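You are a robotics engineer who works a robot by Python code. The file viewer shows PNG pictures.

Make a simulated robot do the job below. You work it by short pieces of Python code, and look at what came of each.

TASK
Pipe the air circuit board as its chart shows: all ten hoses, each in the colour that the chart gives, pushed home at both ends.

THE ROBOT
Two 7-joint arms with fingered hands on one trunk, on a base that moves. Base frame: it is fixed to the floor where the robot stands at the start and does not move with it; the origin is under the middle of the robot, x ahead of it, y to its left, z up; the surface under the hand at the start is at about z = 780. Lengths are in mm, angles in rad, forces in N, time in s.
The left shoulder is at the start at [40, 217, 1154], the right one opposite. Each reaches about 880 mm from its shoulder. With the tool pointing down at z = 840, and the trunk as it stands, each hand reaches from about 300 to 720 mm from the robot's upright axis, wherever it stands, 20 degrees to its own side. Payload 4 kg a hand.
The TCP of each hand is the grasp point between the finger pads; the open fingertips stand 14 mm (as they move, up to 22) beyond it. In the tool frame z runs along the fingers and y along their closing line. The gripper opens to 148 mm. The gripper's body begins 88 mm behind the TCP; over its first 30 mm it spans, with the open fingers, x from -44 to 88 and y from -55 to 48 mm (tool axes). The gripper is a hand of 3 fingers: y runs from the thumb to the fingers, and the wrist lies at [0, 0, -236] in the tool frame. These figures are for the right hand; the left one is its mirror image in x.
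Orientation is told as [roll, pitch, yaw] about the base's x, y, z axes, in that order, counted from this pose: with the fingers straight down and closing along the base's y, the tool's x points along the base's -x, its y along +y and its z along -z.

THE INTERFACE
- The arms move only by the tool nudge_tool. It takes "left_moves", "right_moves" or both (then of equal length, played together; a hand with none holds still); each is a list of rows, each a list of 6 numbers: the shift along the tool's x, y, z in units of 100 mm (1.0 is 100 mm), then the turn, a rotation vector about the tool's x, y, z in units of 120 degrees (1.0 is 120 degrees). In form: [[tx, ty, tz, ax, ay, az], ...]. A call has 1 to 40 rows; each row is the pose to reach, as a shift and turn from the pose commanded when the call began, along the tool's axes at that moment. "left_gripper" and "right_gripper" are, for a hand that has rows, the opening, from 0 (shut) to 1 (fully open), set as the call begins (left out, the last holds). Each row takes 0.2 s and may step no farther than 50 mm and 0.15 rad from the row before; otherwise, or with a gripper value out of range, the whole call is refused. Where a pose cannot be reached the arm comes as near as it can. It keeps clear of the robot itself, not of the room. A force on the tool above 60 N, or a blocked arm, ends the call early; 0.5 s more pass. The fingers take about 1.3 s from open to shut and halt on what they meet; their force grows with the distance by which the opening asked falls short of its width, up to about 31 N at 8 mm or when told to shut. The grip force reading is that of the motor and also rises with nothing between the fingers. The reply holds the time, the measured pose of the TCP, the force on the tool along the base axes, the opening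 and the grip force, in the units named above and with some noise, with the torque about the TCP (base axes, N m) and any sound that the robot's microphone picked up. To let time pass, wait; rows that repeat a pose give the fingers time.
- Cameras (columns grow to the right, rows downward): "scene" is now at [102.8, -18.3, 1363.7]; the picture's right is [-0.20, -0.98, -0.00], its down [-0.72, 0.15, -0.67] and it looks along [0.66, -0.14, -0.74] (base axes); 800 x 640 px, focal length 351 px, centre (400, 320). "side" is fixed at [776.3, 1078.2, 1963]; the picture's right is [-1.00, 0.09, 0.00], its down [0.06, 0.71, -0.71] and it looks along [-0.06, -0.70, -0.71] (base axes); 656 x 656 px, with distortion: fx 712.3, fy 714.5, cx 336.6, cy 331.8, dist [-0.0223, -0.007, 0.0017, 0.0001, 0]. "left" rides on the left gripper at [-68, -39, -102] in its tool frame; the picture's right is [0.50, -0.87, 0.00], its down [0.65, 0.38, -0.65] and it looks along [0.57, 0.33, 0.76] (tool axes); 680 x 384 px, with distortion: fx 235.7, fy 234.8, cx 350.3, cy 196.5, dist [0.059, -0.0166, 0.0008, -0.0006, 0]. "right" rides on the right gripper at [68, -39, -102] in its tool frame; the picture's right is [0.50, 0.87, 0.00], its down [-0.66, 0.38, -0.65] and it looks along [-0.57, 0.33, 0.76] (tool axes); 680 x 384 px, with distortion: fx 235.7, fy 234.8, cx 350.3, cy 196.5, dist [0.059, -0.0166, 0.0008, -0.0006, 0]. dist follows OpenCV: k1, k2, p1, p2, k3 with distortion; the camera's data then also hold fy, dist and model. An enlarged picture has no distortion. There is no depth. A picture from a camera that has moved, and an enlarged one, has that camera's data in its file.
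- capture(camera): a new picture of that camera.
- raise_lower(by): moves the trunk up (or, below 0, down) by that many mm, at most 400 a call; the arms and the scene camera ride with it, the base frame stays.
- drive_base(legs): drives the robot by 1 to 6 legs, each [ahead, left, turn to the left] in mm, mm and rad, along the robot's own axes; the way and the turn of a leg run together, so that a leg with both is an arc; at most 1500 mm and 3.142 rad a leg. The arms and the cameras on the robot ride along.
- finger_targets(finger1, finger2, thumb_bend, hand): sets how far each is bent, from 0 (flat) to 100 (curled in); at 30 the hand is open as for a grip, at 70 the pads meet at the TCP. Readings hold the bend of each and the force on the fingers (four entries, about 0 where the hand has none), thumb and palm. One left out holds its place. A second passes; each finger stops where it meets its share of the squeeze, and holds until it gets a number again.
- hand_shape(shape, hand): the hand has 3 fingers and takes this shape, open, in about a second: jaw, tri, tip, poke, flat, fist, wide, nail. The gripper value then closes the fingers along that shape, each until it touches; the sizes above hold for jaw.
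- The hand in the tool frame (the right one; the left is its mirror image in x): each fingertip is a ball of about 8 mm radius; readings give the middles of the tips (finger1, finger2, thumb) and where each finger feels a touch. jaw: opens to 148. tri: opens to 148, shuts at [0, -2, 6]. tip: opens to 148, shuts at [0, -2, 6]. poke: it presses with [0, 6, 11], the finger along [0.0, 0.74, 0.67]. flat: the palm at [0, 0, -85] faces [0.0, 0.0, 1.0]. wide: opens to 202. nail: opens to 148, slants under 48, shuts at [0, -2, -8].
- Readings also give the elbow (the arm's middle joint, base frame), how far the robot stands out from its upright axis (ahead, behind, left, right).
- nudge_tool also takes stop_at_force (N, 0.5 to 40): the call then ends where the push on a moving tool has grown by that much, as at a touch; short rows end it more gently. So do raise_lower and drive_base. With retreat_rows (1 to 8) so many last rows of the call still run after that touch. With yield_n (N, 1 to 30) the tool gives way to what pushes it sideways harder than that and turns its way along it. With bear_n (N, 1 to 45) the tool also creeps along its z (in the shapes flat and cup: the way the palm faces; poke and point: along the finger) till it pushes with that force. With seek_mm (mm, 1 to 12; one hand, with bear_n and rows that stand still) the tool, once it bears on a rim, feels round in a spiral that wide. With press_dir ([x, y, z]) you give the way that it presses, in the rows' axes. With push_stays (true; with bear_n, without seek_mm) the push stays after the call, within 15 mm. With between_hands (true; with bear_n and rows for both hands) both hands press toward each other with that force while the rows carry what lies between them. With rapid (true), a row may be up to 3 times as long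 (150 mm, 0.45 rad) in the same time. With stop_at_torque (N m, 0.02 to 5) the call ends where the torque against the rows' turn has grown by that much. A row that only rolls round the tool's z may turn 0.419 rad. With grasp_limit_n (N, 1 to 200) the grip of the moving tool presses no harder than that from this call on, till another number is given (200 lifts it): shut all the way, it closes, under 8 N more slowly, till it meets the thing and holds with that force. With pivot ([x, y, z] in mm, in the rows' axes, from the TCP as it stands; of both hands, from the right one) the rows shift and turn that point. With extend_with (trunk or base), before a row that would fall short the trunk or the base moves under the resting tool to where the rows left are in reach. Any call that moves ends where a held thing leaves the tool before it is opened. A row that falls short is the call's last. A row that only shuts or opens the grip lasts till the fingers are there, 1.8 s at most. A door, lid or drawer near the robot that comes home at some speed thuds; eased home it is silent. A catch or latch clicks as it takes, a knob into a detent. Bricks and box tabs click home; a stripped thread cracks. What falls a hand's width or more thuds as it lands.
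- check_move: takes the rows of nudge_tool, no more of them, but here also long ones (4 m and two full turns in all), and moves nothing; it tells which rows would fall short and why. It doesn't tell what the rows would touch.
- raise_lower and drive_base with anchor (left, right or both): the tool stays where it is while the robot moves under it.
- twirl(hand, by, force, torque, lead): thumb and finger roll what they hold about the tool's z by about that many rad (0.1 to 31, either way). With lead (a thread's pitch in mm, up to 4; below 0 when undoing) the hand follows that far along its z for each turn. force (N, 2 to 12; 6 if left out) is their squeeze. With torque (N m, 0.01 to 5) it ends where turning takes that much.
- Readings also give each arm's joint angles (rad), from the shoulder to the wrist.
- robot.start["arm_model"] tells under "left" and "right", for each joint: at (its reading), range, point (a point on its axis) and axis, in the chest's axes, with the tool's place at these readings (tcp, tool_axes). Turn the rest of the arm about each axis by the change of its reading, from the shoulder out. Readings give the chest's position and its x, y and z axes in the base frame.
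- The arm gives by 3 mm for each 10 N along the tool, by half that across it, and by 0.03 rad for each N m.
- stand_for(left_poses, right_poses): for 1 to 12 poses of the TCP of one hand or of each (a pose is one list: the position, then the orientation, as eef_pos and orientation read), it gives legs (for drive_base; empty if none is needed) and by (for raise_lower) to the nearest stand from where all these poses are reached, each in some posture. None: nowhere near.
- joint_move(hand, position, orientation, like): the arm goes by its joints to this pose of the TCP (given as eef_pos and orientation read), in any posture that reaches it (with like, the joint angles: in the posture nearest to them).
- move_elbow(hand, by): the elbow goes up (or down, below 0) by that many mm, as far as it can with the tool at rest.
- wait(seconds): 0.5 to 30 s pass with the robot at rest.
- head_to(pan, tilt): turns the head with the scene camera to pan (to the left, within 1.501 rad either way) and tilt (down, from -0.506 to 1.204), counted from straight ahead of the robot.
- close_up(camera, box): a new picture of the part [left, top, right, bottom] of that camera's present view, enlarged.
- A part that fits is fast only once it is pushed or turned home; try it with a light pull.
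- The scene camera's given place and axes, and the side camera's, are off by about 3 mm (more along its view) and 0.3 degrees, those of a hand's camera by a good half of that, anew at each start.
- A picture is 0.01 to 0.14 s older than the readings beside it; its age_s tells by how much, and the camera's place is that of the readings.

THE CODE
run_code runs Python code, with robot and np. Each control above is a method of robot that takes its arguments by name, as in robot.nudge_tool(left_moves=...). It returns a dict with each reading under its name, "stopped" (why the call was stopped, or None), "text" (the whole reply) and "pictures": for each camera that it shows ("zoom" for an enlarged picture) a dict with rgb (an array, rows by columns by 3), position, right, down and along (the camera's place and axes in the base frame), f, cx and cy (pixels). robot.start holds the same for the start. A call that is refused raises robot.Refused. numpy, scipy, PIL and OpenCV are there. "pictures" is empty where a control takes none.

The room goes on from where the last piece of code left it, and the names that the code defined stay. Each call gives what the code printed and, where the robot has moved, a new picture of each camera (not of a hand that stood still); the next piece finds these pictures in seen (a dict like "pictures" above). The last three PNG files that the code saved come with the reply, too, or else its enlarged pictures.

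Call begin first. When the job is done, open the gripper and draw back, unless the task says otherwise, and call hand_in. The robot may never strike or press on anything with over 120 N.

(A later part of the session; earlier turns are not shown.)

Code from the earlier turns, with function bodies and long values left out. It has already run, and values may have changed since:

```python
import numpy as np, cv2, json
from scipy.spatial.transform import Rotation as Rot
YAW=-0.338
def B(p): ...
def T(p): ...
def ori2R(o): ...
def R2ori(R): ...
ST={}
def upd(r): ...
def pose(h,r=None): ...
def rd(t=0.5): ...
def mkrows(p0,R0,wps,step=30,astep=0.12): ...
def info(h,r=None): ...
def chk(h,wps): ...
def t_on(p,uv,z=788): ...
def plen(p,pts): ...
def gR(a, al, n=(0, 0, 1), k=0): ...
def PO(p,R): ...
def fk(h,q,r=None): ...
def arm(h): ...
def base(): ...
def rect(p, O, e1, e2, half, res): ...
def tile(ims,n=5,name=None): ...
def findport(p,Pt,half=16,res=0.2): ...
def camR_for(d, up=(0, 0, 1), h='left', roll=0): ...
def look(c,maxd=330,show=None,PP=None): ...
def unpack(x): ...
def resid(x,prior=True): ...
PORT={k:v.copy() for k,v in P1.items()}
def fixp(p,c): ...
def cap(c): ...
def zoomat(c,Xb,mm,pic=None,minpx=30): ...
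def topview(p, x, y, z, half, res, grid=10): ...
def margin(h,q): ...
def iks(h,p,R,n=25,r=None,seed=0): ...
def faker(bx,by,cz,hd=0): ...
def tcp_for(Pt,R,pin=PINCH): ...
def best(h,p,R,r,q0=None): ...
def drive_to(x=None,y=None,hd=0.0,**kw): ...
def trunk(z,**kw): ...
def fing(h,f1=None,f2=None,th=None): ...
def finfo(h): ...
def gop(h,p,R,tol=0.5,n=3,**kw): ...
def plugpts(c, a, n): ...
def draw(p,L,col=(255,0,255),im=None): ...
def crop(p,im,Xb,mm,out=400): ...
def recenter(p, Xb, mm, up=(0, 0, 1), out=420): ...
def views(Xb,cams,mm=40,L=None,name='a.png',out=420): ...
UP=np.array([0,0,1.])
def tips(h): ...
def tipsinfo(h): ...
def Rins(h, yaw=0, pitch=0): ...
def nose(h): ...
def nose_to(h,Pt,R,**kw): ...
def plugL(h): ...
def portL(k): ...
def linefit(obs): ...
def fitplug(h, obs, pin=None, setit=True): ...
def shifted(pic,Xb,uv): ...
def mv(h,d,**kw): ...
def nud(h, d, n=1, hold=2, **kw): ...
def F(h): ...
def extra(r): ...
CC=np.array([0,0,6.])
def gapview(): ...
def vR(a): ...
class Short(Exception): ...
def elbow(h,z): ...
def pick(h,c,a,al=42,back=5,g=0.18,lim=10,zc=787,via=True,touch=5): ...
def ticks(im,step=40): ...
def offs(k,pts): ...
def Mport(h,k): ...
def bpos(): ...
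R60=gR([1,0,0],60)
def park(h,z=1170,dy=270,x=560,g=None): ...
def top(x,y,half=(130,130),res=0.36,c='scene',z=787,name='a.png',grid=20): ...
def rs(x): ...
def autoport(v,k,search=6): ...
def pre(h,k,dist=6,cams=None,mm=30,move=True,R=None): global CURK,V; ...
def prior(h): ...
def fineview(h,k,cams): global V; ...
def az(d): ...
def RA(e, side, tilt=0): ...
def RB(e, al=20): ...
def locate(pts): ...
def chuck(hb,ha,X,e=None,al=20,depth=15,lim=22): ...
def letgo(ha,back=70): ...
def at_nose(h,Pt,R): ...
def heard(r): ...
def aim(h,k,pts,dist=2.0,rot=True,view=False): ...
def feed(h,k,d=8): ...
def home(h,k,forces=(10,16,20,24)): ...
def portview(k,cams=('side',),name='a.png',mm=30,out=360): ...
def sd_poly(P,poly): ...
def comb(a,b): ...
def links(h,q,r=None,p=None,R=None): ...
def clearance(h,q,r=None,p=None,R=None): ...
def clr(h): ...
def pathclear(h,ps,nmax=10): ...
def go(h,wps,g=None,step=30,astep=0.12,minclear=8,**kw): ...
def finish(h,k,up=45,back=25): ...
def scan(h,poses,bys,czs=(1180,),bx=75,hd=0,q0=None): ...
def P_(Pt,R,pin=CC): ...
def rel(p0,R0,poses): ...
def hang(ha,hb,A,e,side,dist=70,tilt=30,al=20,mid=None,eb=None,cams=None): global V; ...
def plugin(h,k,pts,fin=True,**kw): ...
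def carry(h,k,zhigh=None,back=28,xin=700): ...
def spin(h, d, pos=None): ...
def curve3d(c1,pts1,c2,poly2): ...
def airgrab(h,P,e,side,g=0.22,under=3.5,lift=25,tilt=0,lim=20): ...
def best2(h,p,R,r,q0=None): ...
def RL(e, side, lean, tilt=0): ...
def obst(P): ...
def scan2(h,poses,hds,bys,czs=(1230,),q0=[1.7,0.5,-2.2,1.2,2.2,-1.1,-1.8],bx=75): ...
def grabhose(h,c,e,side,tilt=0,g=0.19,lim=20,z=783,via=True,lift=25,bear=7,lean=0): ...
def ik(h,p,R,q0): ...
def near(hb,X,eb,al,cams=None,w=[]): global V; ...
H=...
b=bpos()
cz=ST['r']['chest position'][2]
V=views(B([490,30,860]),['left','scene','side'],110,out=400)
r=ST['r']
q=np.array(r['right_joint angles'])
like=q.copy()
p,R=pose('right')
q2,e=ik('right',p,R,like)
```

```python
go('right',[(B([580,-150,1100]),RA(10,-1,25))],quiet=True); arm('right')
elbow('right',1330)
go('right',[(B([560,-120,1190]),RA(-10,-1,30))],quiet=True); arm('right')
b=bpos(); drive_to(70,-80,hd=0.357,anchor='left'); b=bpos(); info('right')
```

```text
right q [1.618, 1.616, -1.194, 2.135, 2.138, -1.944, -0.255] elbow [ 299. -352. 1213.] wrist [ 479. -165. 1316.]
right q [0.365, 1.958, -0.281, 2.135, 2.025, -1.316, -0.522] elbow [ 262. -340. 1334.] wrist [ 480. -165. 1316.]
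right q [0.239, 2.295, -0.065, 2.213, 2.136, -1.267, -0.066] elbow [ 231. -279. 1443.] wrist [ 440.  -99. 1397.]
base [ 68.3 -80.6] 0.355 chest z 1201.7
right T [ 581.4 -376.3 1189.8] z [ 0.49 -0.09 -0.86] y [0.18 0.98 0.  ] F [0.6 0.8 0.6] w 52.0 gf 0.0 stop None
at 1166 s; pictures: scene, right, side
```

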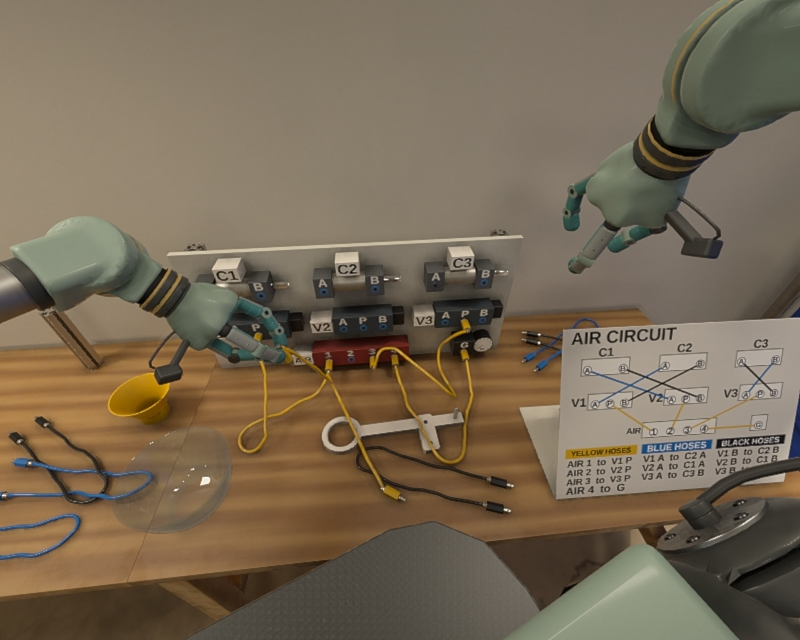

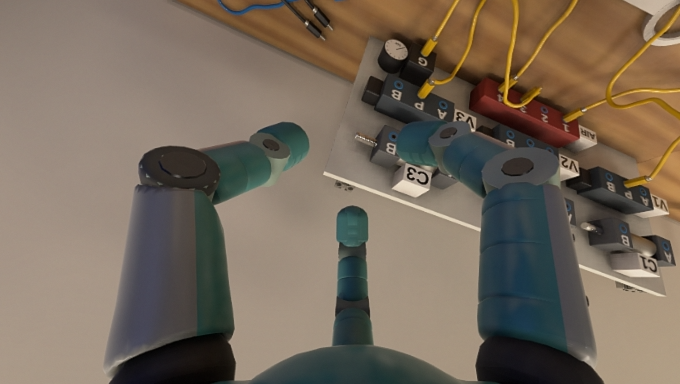

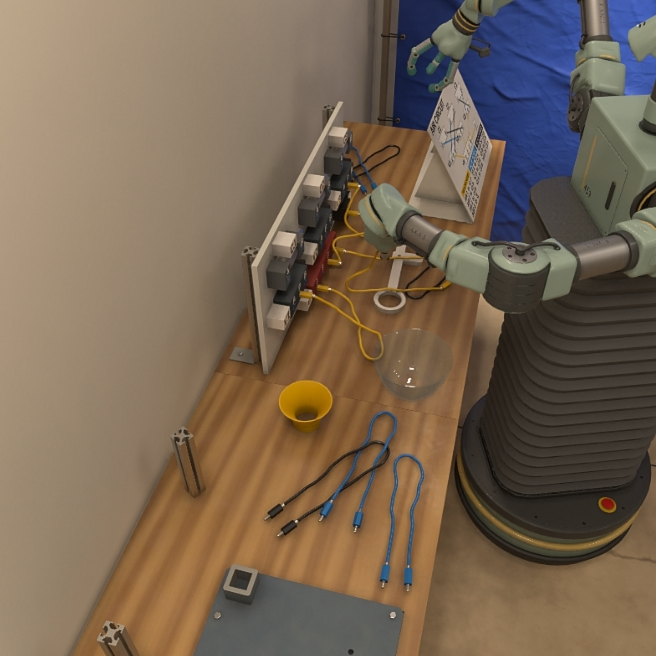

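```python
scan2('left',[at_nose('left',PORT['A2']+[d,0,0],Rins('left')) for d in (-28,12)],(0.355,),(-80,),czs=(1200,),q0=[1.5,0.3,-1.9,1.6,0.8,-1.5,-0.5])
carry('left','A2'); pre('left','A2',6)
```

```text
0.355 -80 1200 0.000 m0.39 q [ 1.  -0.  -1.7  1.4  0.1 -1.3 -1.1] el [329. 212. 993.] tool (31, 'body')
      0.000 m0.32 q [ 1.  -0.1 -1.8  1.2  0.1 -1.2 -1.1] el [ 345.  189. 1010.] tool (31, 'body')
left T [679.4 -20.7 830.4] z [ 0.94  0.01 -0.34] y [-0.34  0.   -0.94] F [ 0.4  0.  -0.1] w 0.2 gf 5.8 stop stopped in row 38 (left hand): the held thing left the tool; the commanded pose is now the measured one
Traceback (most recent call last):
  File "code156", line 2, in <module>
    carry('left','A2'); pre('left','A2',6)
    ~~~~~^^^^^^^^^^^^^
  File "code100", line 6, in carry
    go(h,w,step=20,astep=0.08,quiet=True); arm(h); clr(h)
    ~~^^^^^^^^^^^^^^^^^^^^^^^^^^^^^^^^^^^
  File "code77", line 41, in go
    return _go(h,wps,g=g,step=step,astep=astep,**kw)
  File "code46", line 18, in go
    if r['stopped'] and 'as much as was asked' not in r['stopped']: info(h); raise Short(r['stopped'])
                                                                             ^^^^^^^^^^^^^^^^^^^^^^^^^
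Short: stopped in row 38 (left hand): the held thing left the tool; the commanded pose is now the measured one
at 1175 s; pictures: scene, left, side
```

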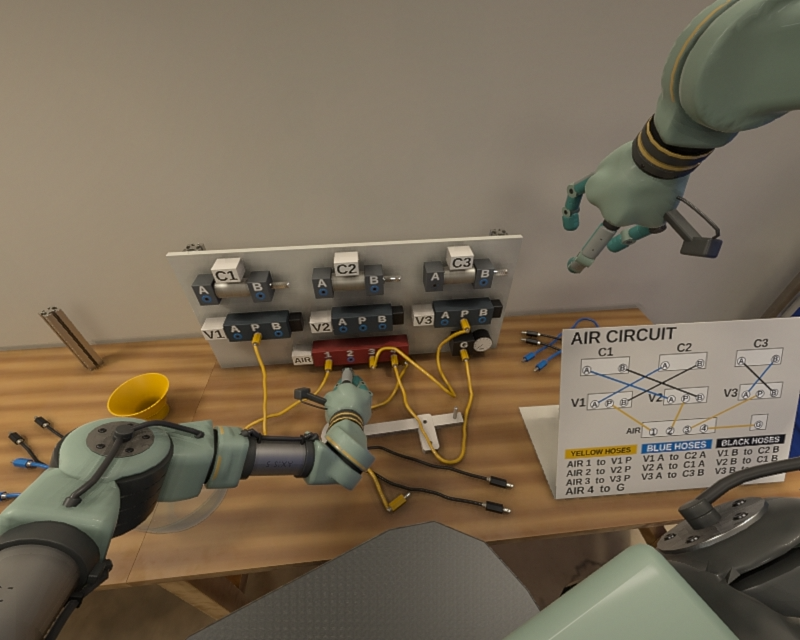

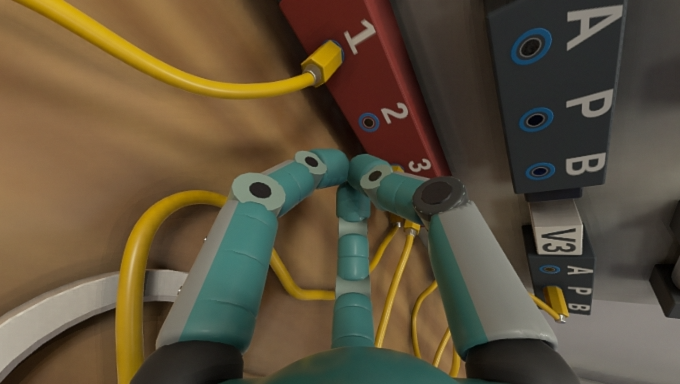

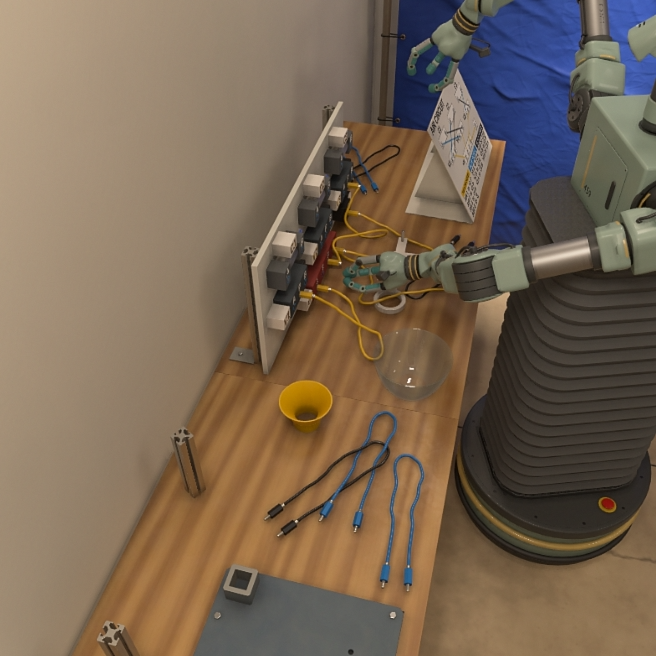

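```python
p,R=pose('left'); go('left',[(B(T(p)+[-15,0,110]),R)],quiet=True,step=15)
go('left',[(B([520,330,1150]),R60)],quiet=True,g=0.19)
top(570,-40,(130,190),0.4,name='a.png');top(570,-40,(130,190),0.4,c='side',name='b.png');
```

```text
at 1181 s; pictures: scene, left, side, a.png, b.png
```

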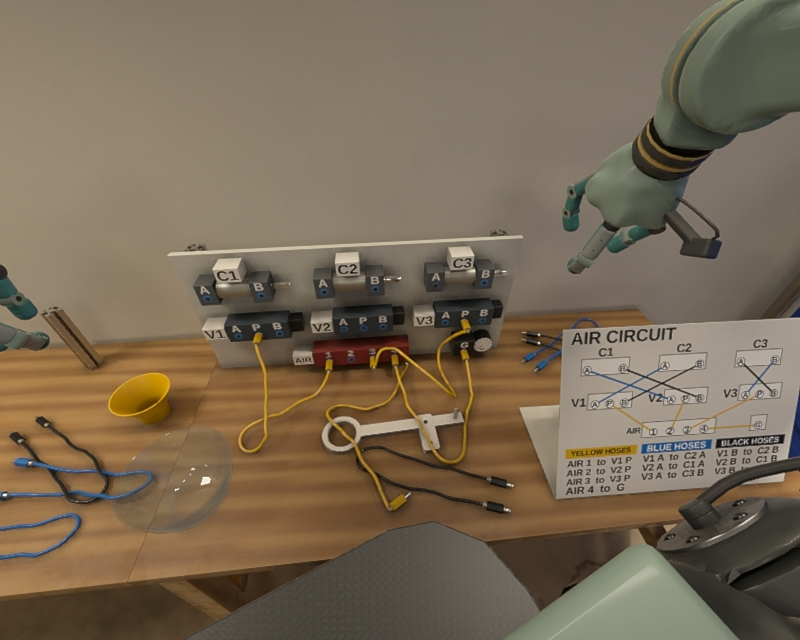

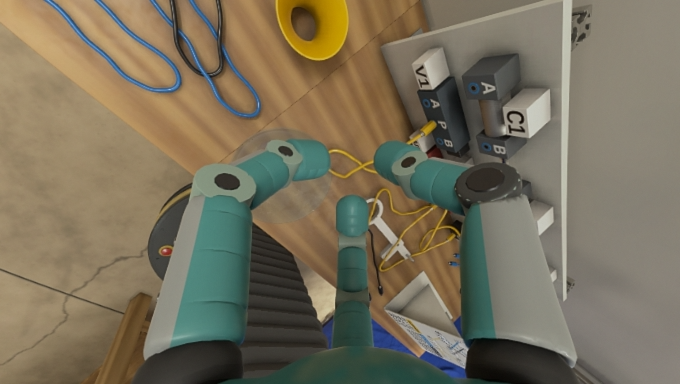

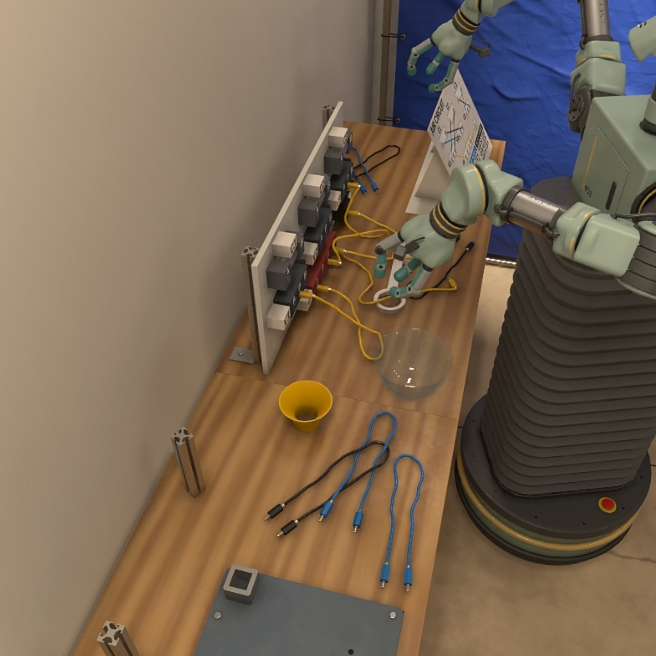

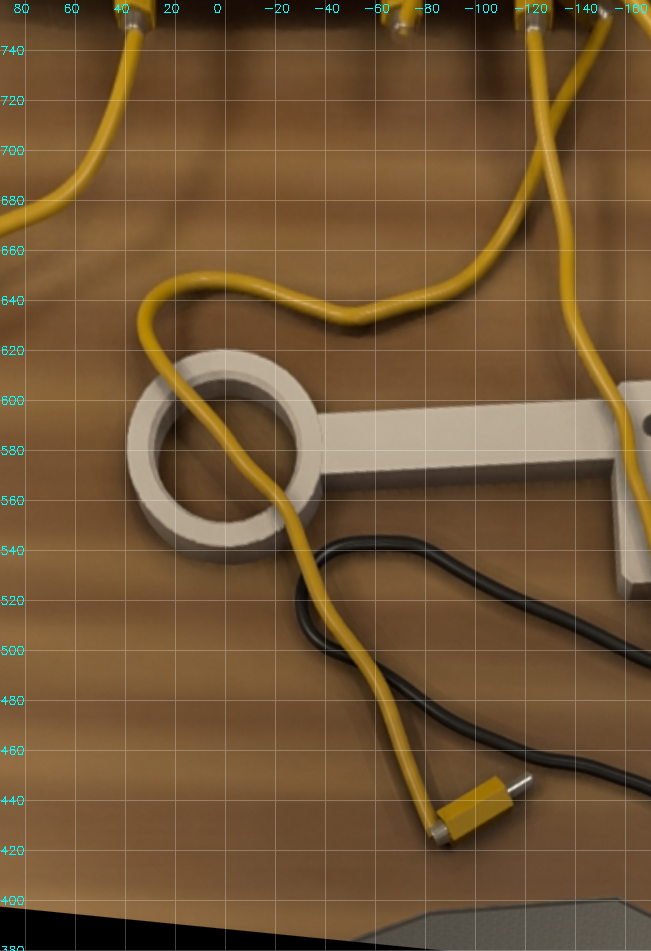

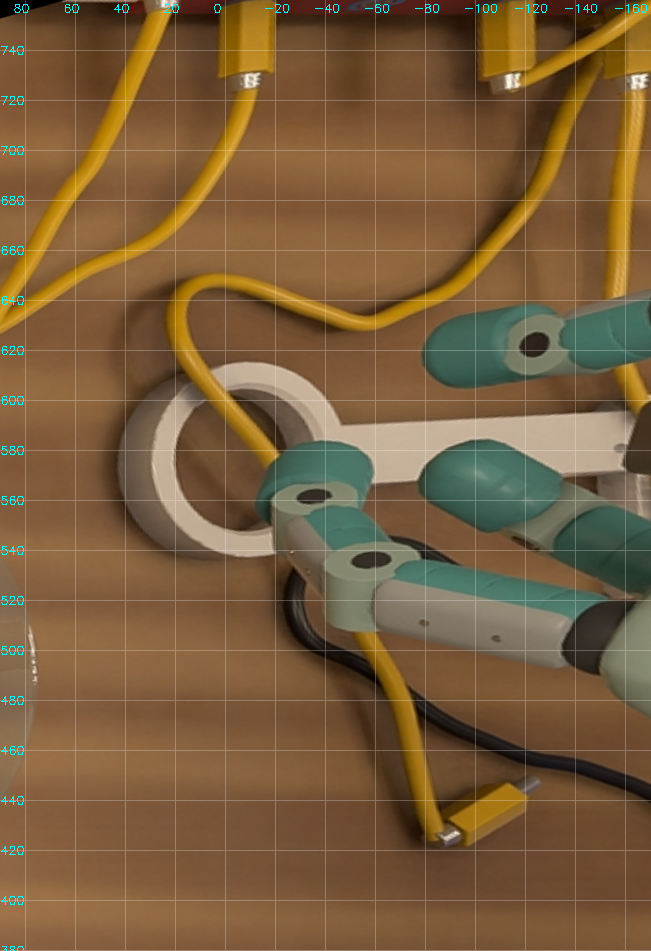

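```python
go('right',[(B([560,-300,1130]),RA(10,-1,25))],quiet=True); arm('right')
elbow('right',1190)
go('right',[(B([620,-130,1090]),RA(30,-1,25))],quiet=True); arm('right'); clr('right')
```

```text
right q [0.066, 2.194, 0.082, 2.353, 2.053, -1.169, -0.201] elbow [ 299. -539. 1420.] wrist [ 455. -319. 1347.]
right q [-1.061, 1.749, 1.607, 2.353, 2.335, -2.107, 0.272] elbow [ 383. -570. 1251.] wrist [ 456. -318. 1347.]
right q [-0.885, 2.25, 1.025, 2.121, 1.925, -1.326, -0.161] elbow [ 466. -447. 1349.] wrist [ 532. -179. 1305.]
right clear {}
at 1188 s; pictures: scene, right, side
```

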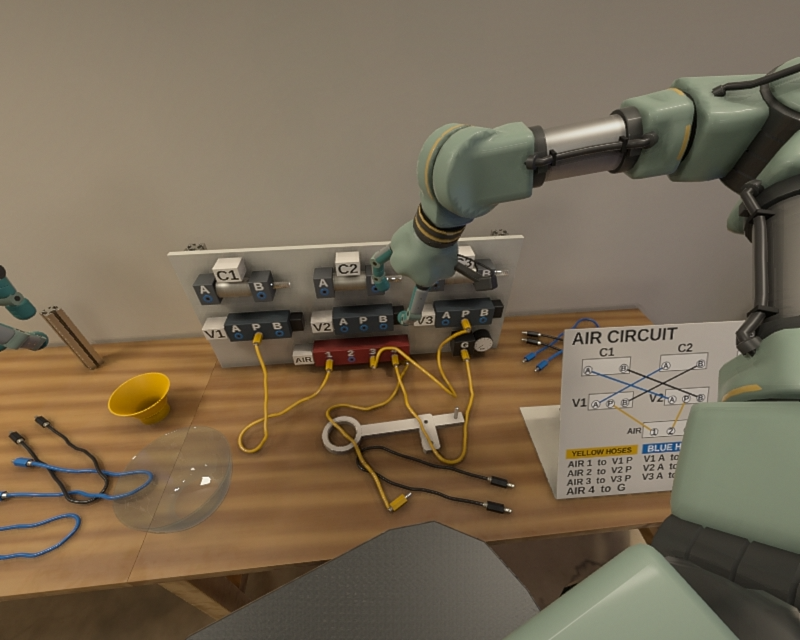

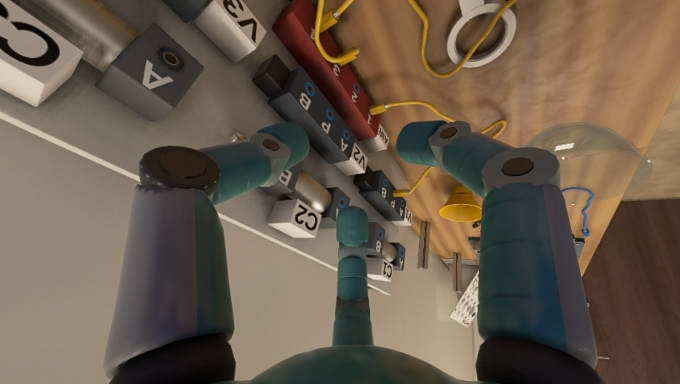

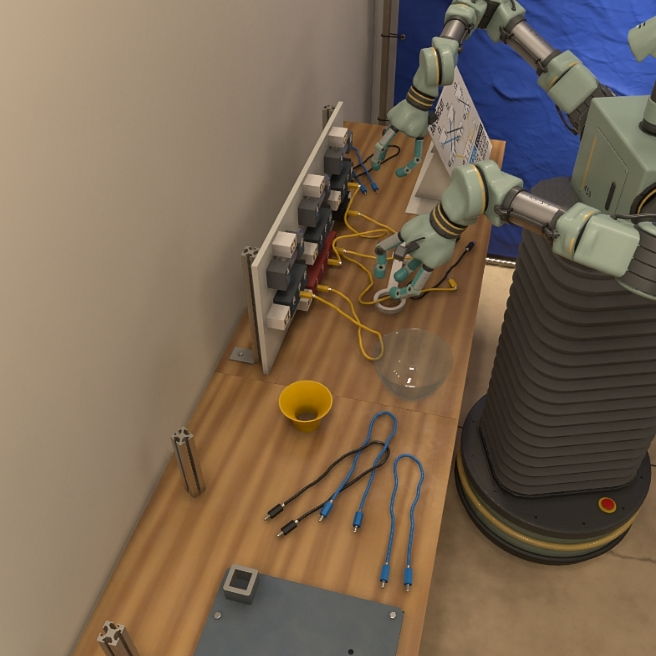

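```python
go('right',[(B([560,-250,1150]),RA(20,-1,20)),(B([480,-480,1140]),RA(10,-1,10))],quiet=True); arm('right')
elbow('right',1200)
go('right',[(B([530,-350,1140]),RA(10,-1,20)),(B([600,-150,1110]),RA(30,-1,25)),(B([600,-40,1090]),RA(40,-1,25))],quiet=True); arm('right'); clr('right')
```

```text
right q [0.794, 2.166, -0.59, 2.117, 2.525, -1.712, -0.7] elbow [ 178. -601. 1353.] wrist [ 432. -486. 1375.]
right q [1.386, 1.85, -0.78, 2.115, 2.798, -2.436, -0.112] elbow [ 236. -628. 1236.] wrist [ 432. -486. 1376.]
right q [1.396, 0.621, -0.934, 2.063, 2.203, -2.393, 0.25] elbow [ 541. -340. 1160.] wrist [ 519. -102. 1305.]
right clear {'chart': (56, 'upper')}
at 1199 s; pictures: scene, right, side
```

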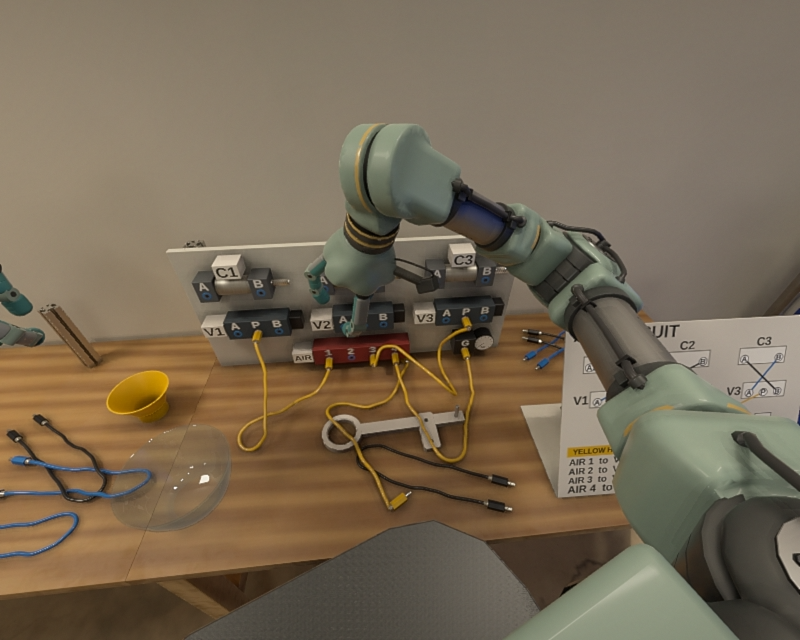

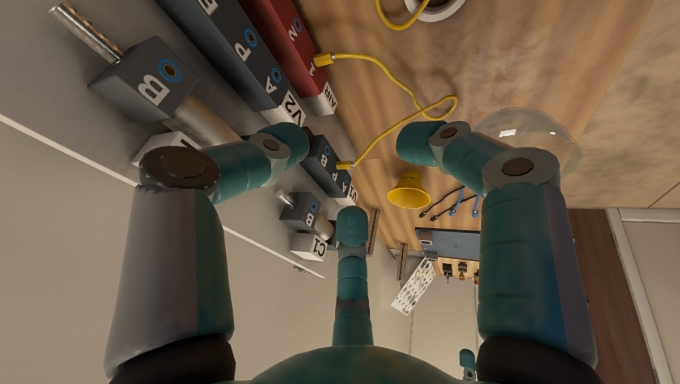

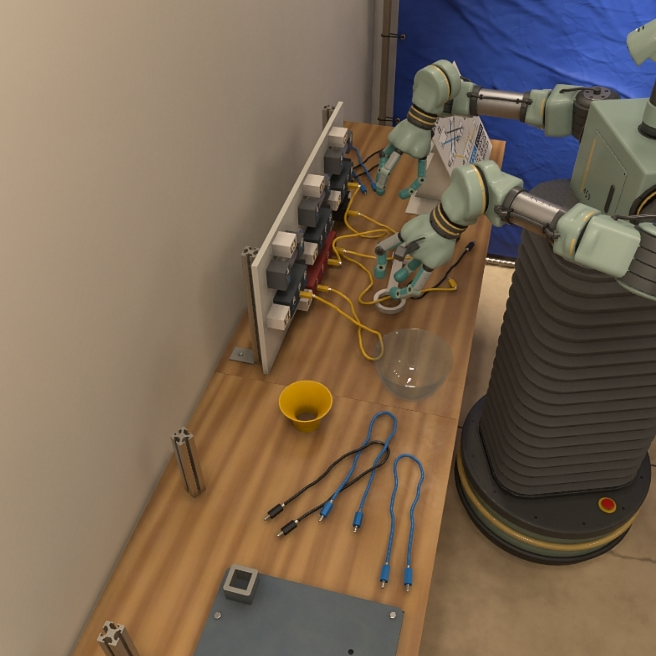

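```python
elbow('right',1320)
go('right',[(B([600,-60,1180]),RA(45,-1,30))],quiet=True); arm('right')
drive_to(75,-20,hd=0); upd(robot.head_to(pan=0,tilt=0.7)); trunk(1190); info('right'); info('left')
go('right',[(B([560,-290,1170]),R60)],quiet=True); arm('right')
R=RA(-71,-1); go('left',[(B([600,50,1060]),RA(-80,-1,10)),(tcp_for([641,-80,905],R,CC),R)],quiet=True,g=0.19); arm('left'); clr('left')
top(650,-80,(80,80),0.25,c='left',name='a.png');
```

```text
right q [2.032, 0.726, -1.81, 2.065, 1.958, -1.466, -0.133] elbow [ 508. -381. 1321.] wrist [ 518. -102. 1304.]
right q [2.169, 0.824, -1.709, 2.019, 2.149, -1.538, -0.323] elbow [ 481. -421. 1345.] wrist [ 513. -146. 1387.]
base [ 74.3 -20. ] 0.006 chest z 1195.6
right T [ 580.1 -185.6 1174.5] z [ 0.45  0.21 -0.87] y [-0.42  0.91  0.  ] F [ 0.6  1.  -0.1] w 52.1 gf 0.0 stop None
left T [ 639.8  214.6 1142.8] z [ 0.47 -0.17 -0.86] y [-0.81  0.3  -0.5 ] F [ 0.  -0.1 -0.2] w 28.6 gf 0.0 stop None
right q [2.108, 1.005, -1.59, 2.122, 2.18, -1.901, -1.412] elbow [ 310. -524. 1305.] wrist [ 440. -286. 1376.]
Traceback (most recent call last):
  File "code160", line 5, in <module>
    R=RA(-71,-1); go('left',[(B([600,50,1060]),RA(-80,-1,10)),(tcp_for([641,-80,905],R,CC),R)],quiet=True,g=0.19); arm('left'); clr('left')
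                  ~~^^^^^^^^^^^^^^^^^^^^^^^^^^^^^^^^^^^^^^^^^^^^^^^^^^^^^^^^^^^^^^^^^^^^^^^^^^^^^^^^^^^^^^^^^^^^^
  File "code77", line 41, in go
    return _go(h,wps,g=g,step=step,astep=astep,**kw)
  File "code46", line 7, in go
    if 'every row is in reach' not in t: raise Short(t.split('\n')[0])
                                         ^^^^^^^^^^^^^^^^^^^^^^^^^^^^^
Short: left hand would fall short: row 16, 17, 18, 19, 20, 21, 22, 23, 24, 25, 26, 27, 28, 29 (row 16: joint 6, 7 at its end (1 is at the shoulder); short by 4.0 mm and 0.052 rad; another posture of the arm reaches the last pose; with extend_with the robot looks for a place from which the rows are in reach)
at 1210 s; pictures: scene, right, left, side
```

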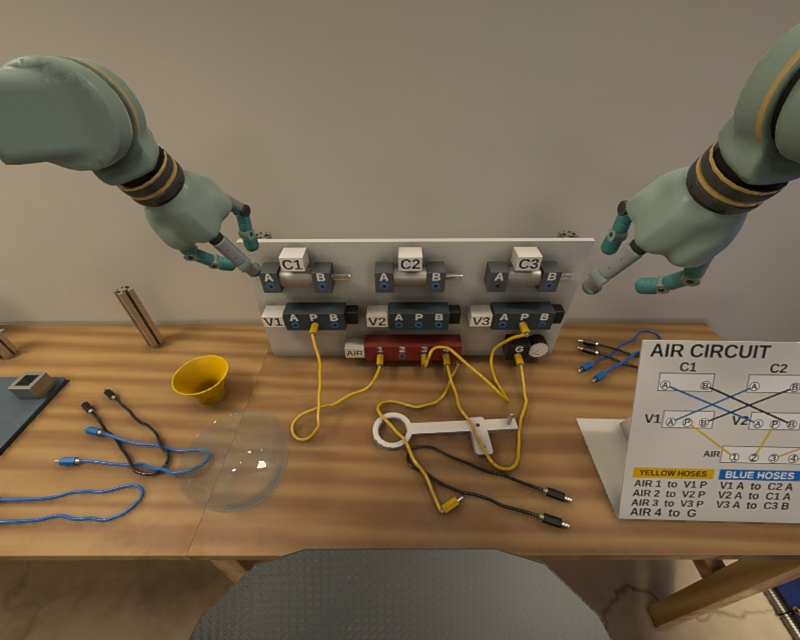

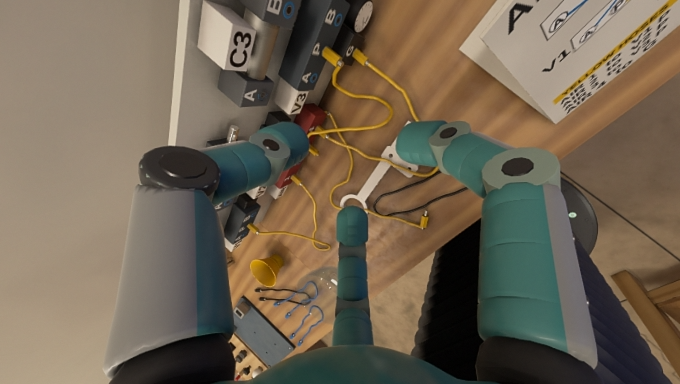

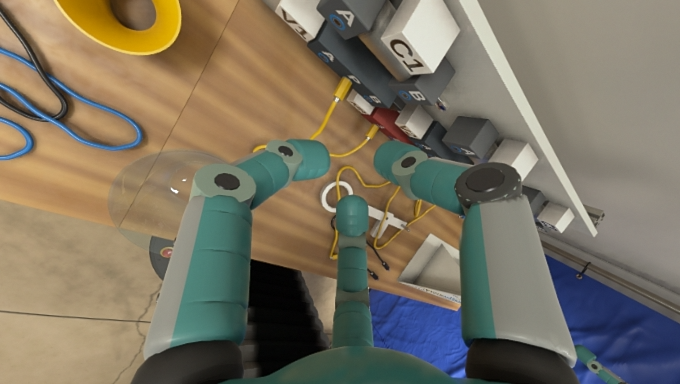

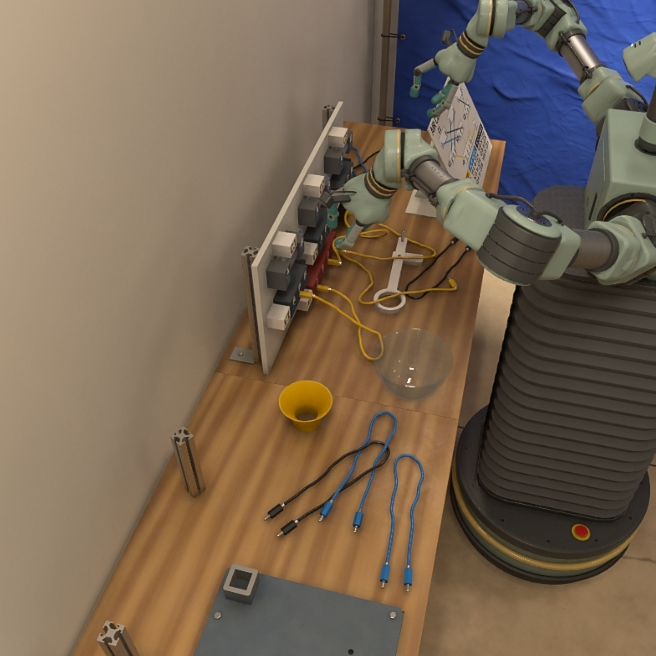

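```python
def swingtwist(R):
    z=R[:,2]; c=np.cross(-UP,z); n=np.linalg.norm(c); sw=c/n*np.arctan2(n,-z[2]) if n>1e-6 else np.zeros(3)
    R0=Rot.from_rotvec(-sw).as_matrix()@R; t=T(-R0[:,1]); return sw,np.degrees(np.arctan2(t[1],t[0]))
def goR(h,pos,R,**kw):
    # move to pos (table frame, TCP) with R, turning the thumb the way that stays in the wrist's range
    hd=np.degrees(ST['r']['robot x, y, heading'][2]-YAW); s=1 if h=='left' else -1
    p0,R0=pose(h); s0,a0=swingtwist(R0); s1,a1=swingtwist(R); q7=np.degrees(ST['r'][h+'_joint angles'][6])
    mid=s*90+hd; est=mid+s*q7
    a0=est+(a0-est+180)%360-180; a1=mid+(a1-mid+180)%360-180
    n=max(1,int(np.ceil(abs(a1-a0)/80))); p1=B(pos)
    for i in range(1,n+1):
        t=i/n; Ri=Rot.from_rotvec(s0+(s1-s0)*t).as_matrix()@gR(az(a0+(a1-a0)*t),90)
        go(h,[(p0+(p1-p0)*t,Ri)],quiet=True,**kw)
print(swingtwist(pose('left')[1]),swingtwist(pose('right')[1]),swingtwist(RA(-71,-1)))
R=RA(-71,-1); goR('left',[600,30,1040],RA(-75,-1,10),g=0.19); go('left',[(tcp_for([641,-80,905],R,CC),R)],quiet=True); arm('left'); clr('left')
top(650,-80,(80,80),0.25,c='left',name='a.png');
```

```text
(array([-0.34, -0.41,  0.  ]), np.float64(-20.141018661835584)) (array([-0.18, -0.49,  0.  ]), np.float64(-0.07225398630350889)) (array([0., 0., 0.]), np.float64(-161.0))
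left q [1.724, -0.108, -2.07, 1.033, 2.398, -1.447, 1.775] elbow [ 475.  135. 1232.] wrist [ 637.  -78. 1149.]
left clear {'board': (58, 'body')}
at 1220 s; pictures: scene, left, side, a.png
```

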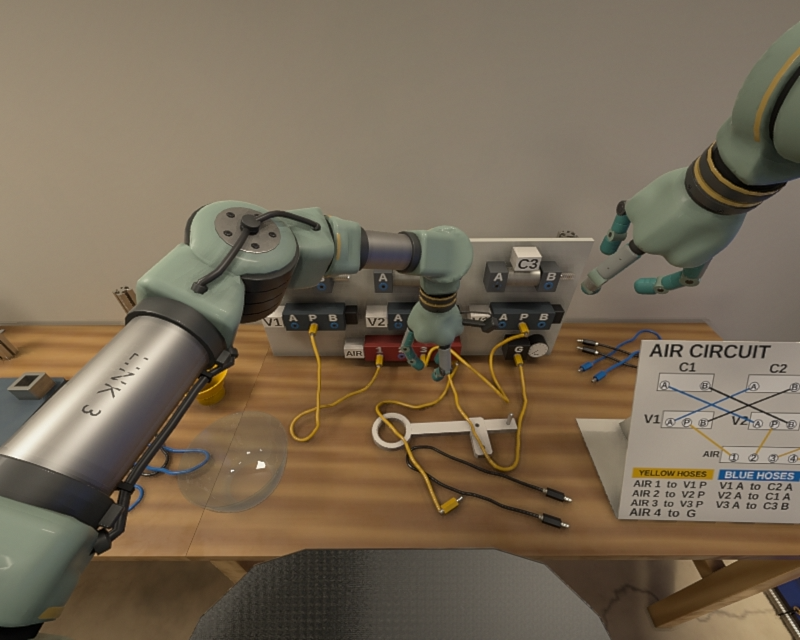

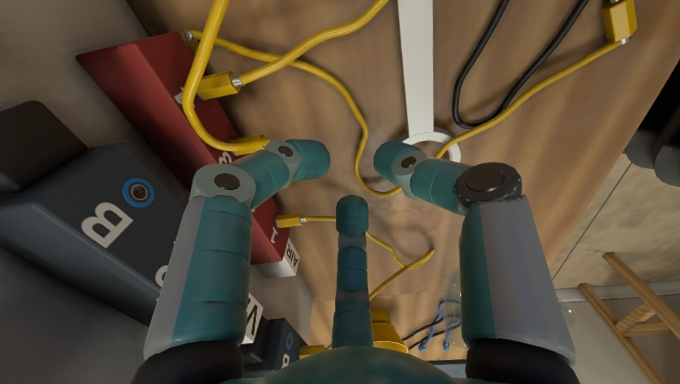

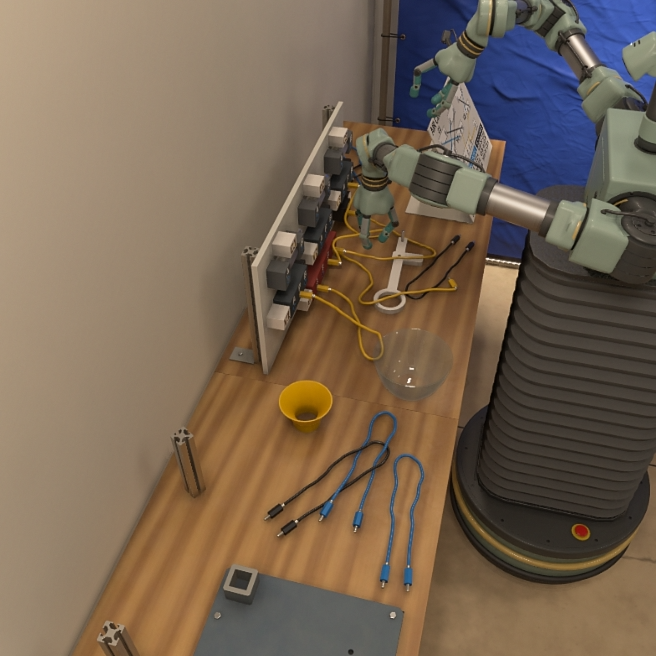

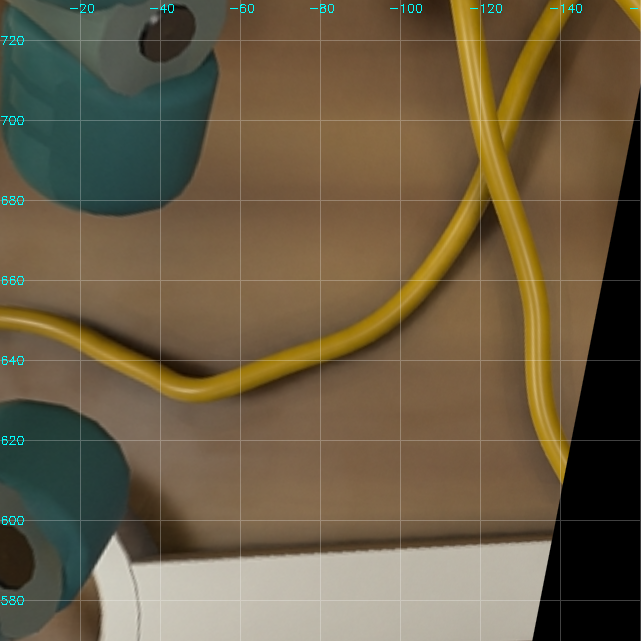

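```python
grabhose('left',(641,-77),-70,-1,via=False)
R=RA(-70,-1)
go('left',[(B([620,-20,835]),R),(B([570,30,850]),R)],quiet=True,step=10); clr('left')
V=views(B([640,-30,820]),['left','scene','side'],120,out=400)
```

```text
left clear {'board': (57, 'fore')}
down: tips [[658.3, -89.5, 789.6], [645.7, -53.7, 789.4], [621.6, -83.5, 788.8]] F [-0.4  0.4  5.9] [2.3, 4.8, 0.1, 0.0, 0.3, 0.0]
shut z [789.3 791.1 789.5] [-0.5  0.4  7.7]
left clear {'board': (56, 'fore')}
tips [[-8.4, 5.8, 6.7], [10.1, 5.6, 5.4], [0.5, -9.5, 7.1]] w 1.1 None
left clear {}
at 1235 s; pictures: scene, left, side, a.png
```

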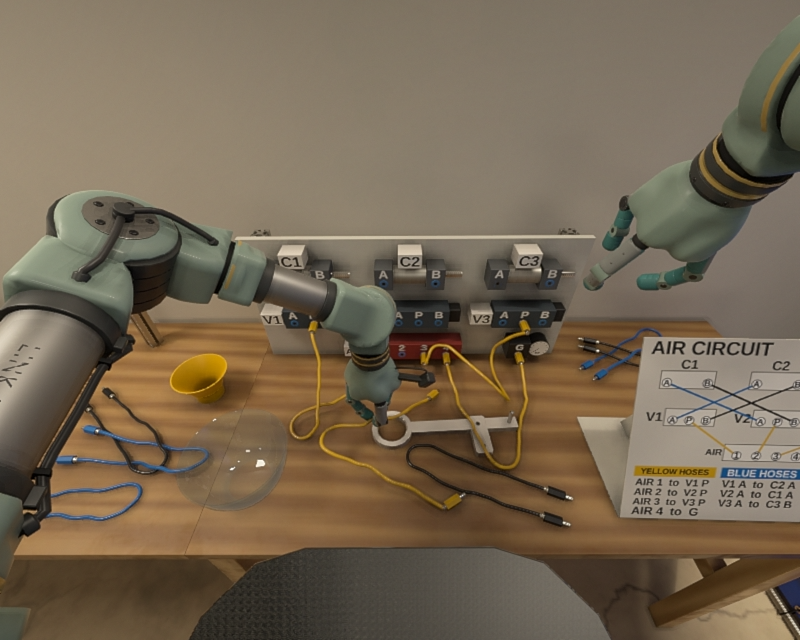

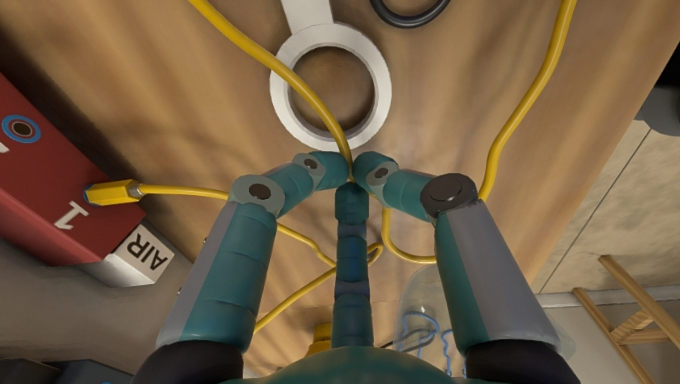

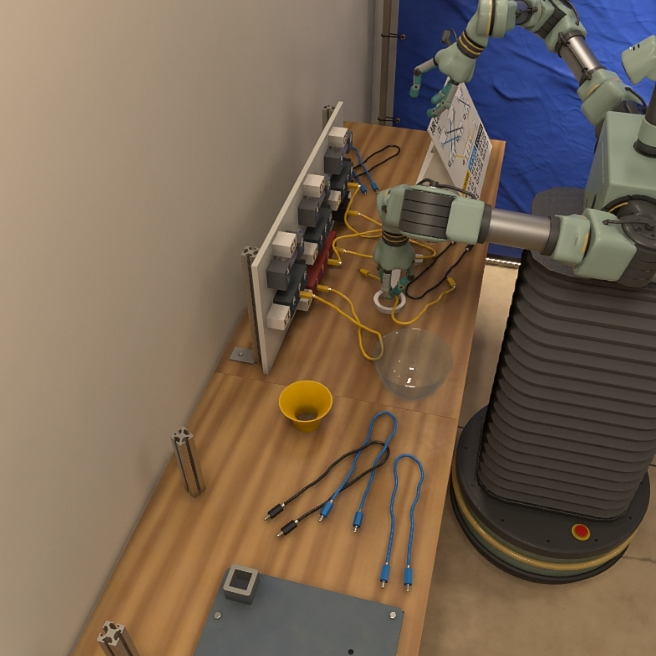

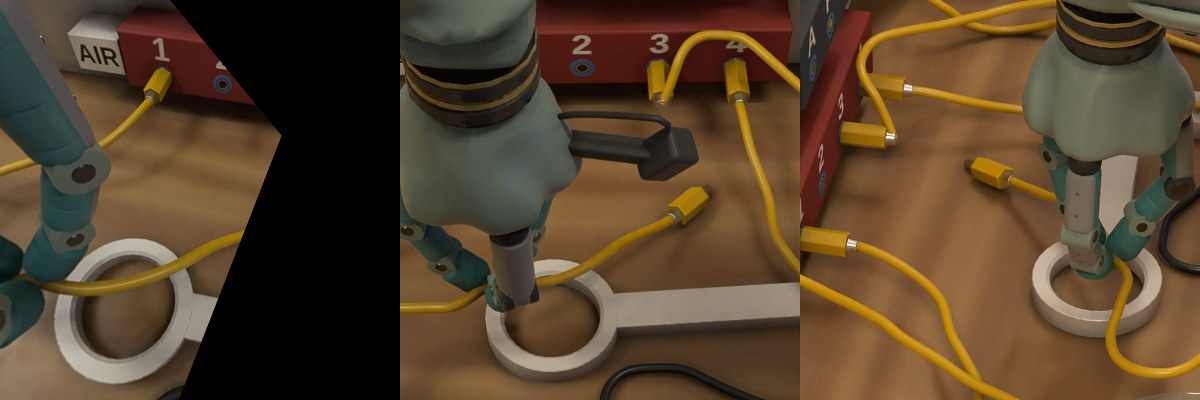

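```python
go('left',[(B([565,50,960]),RA(-85,-1,8)),(B([560,90,1060]),RA(-108,-1,30))],quiet=True,step=12); rd(1); arm('left')
V=views(B([570,-20,1000]),['left','scene','side'],110,out=400)
```

```text
left q [1.85, 0.691, -1.742, 1.66, 2.655, -1.499, 0.995] elbow [ 405.  411. 1262.] wrist [ 592.  204. 1266.]
at 1241 s; pictures: scene, left, side, a.png
```

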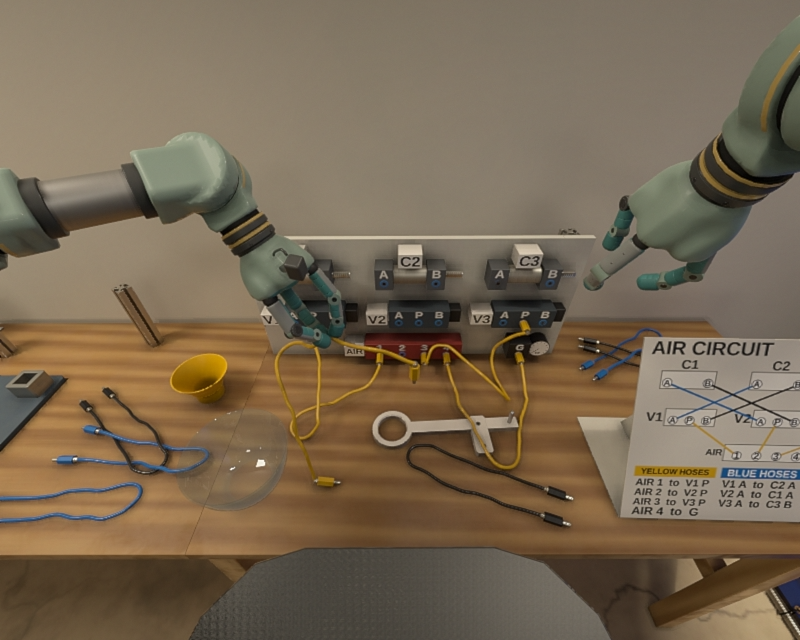

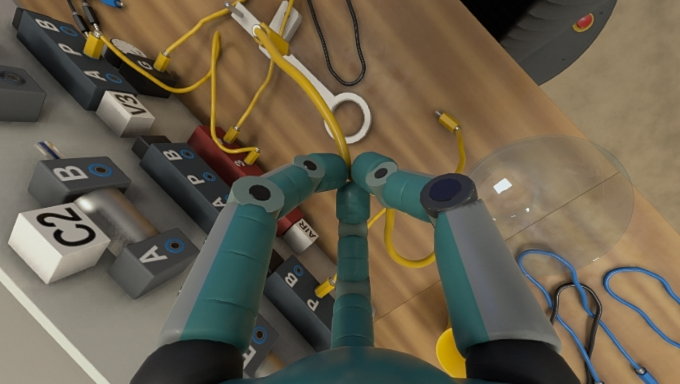

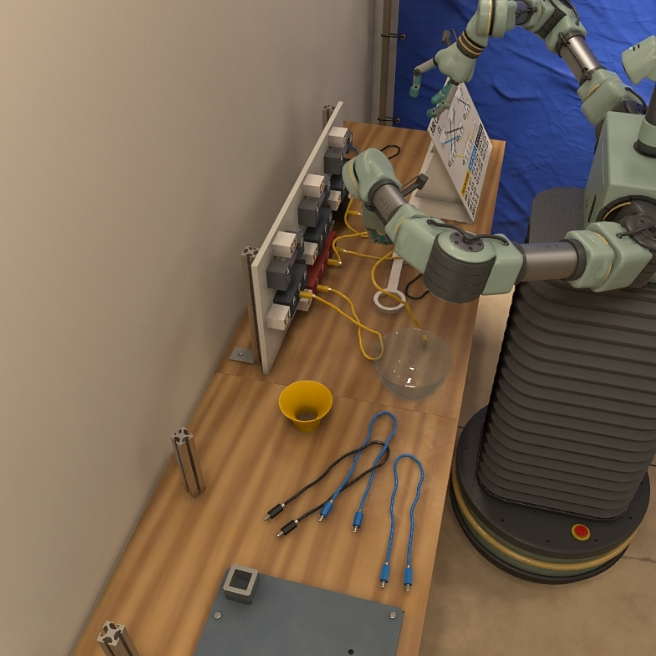

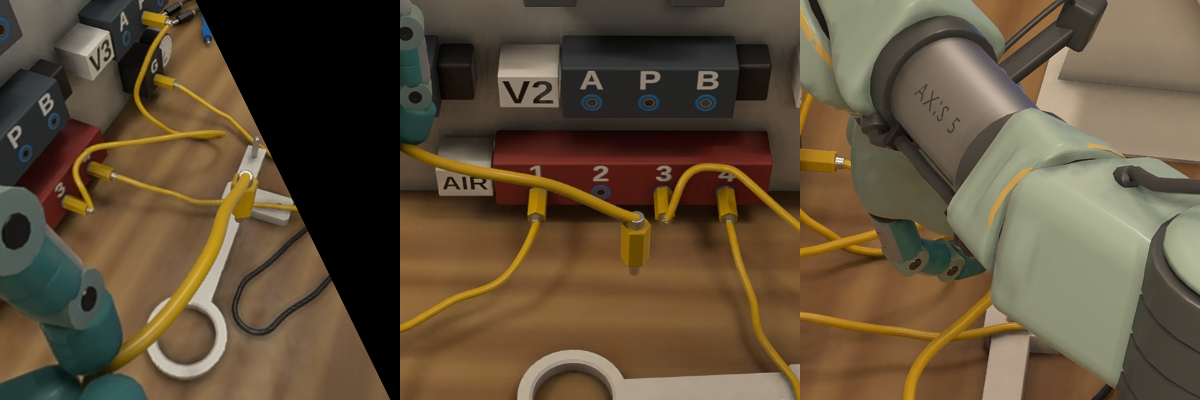

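```python
X=locate({'left':[((246,178),0)],'scene':[((238,217),0)]})
near('right',X,-96,38,w=[(B([560,-220,1090]),RB(-70,15))]); clr('right')
```

```text
ferrule top [ 551.01  -40.03 1006.29] res 0.4
right q [1.84, 0.867, -1.862, 1.993, 2.255, -0.958, -0.26] elbow [ 372. -492. 1245.] wrist [ 524. -260. 1208.]
right clear {}
at 1246 s; pictures: scene, right, side, a.png
```

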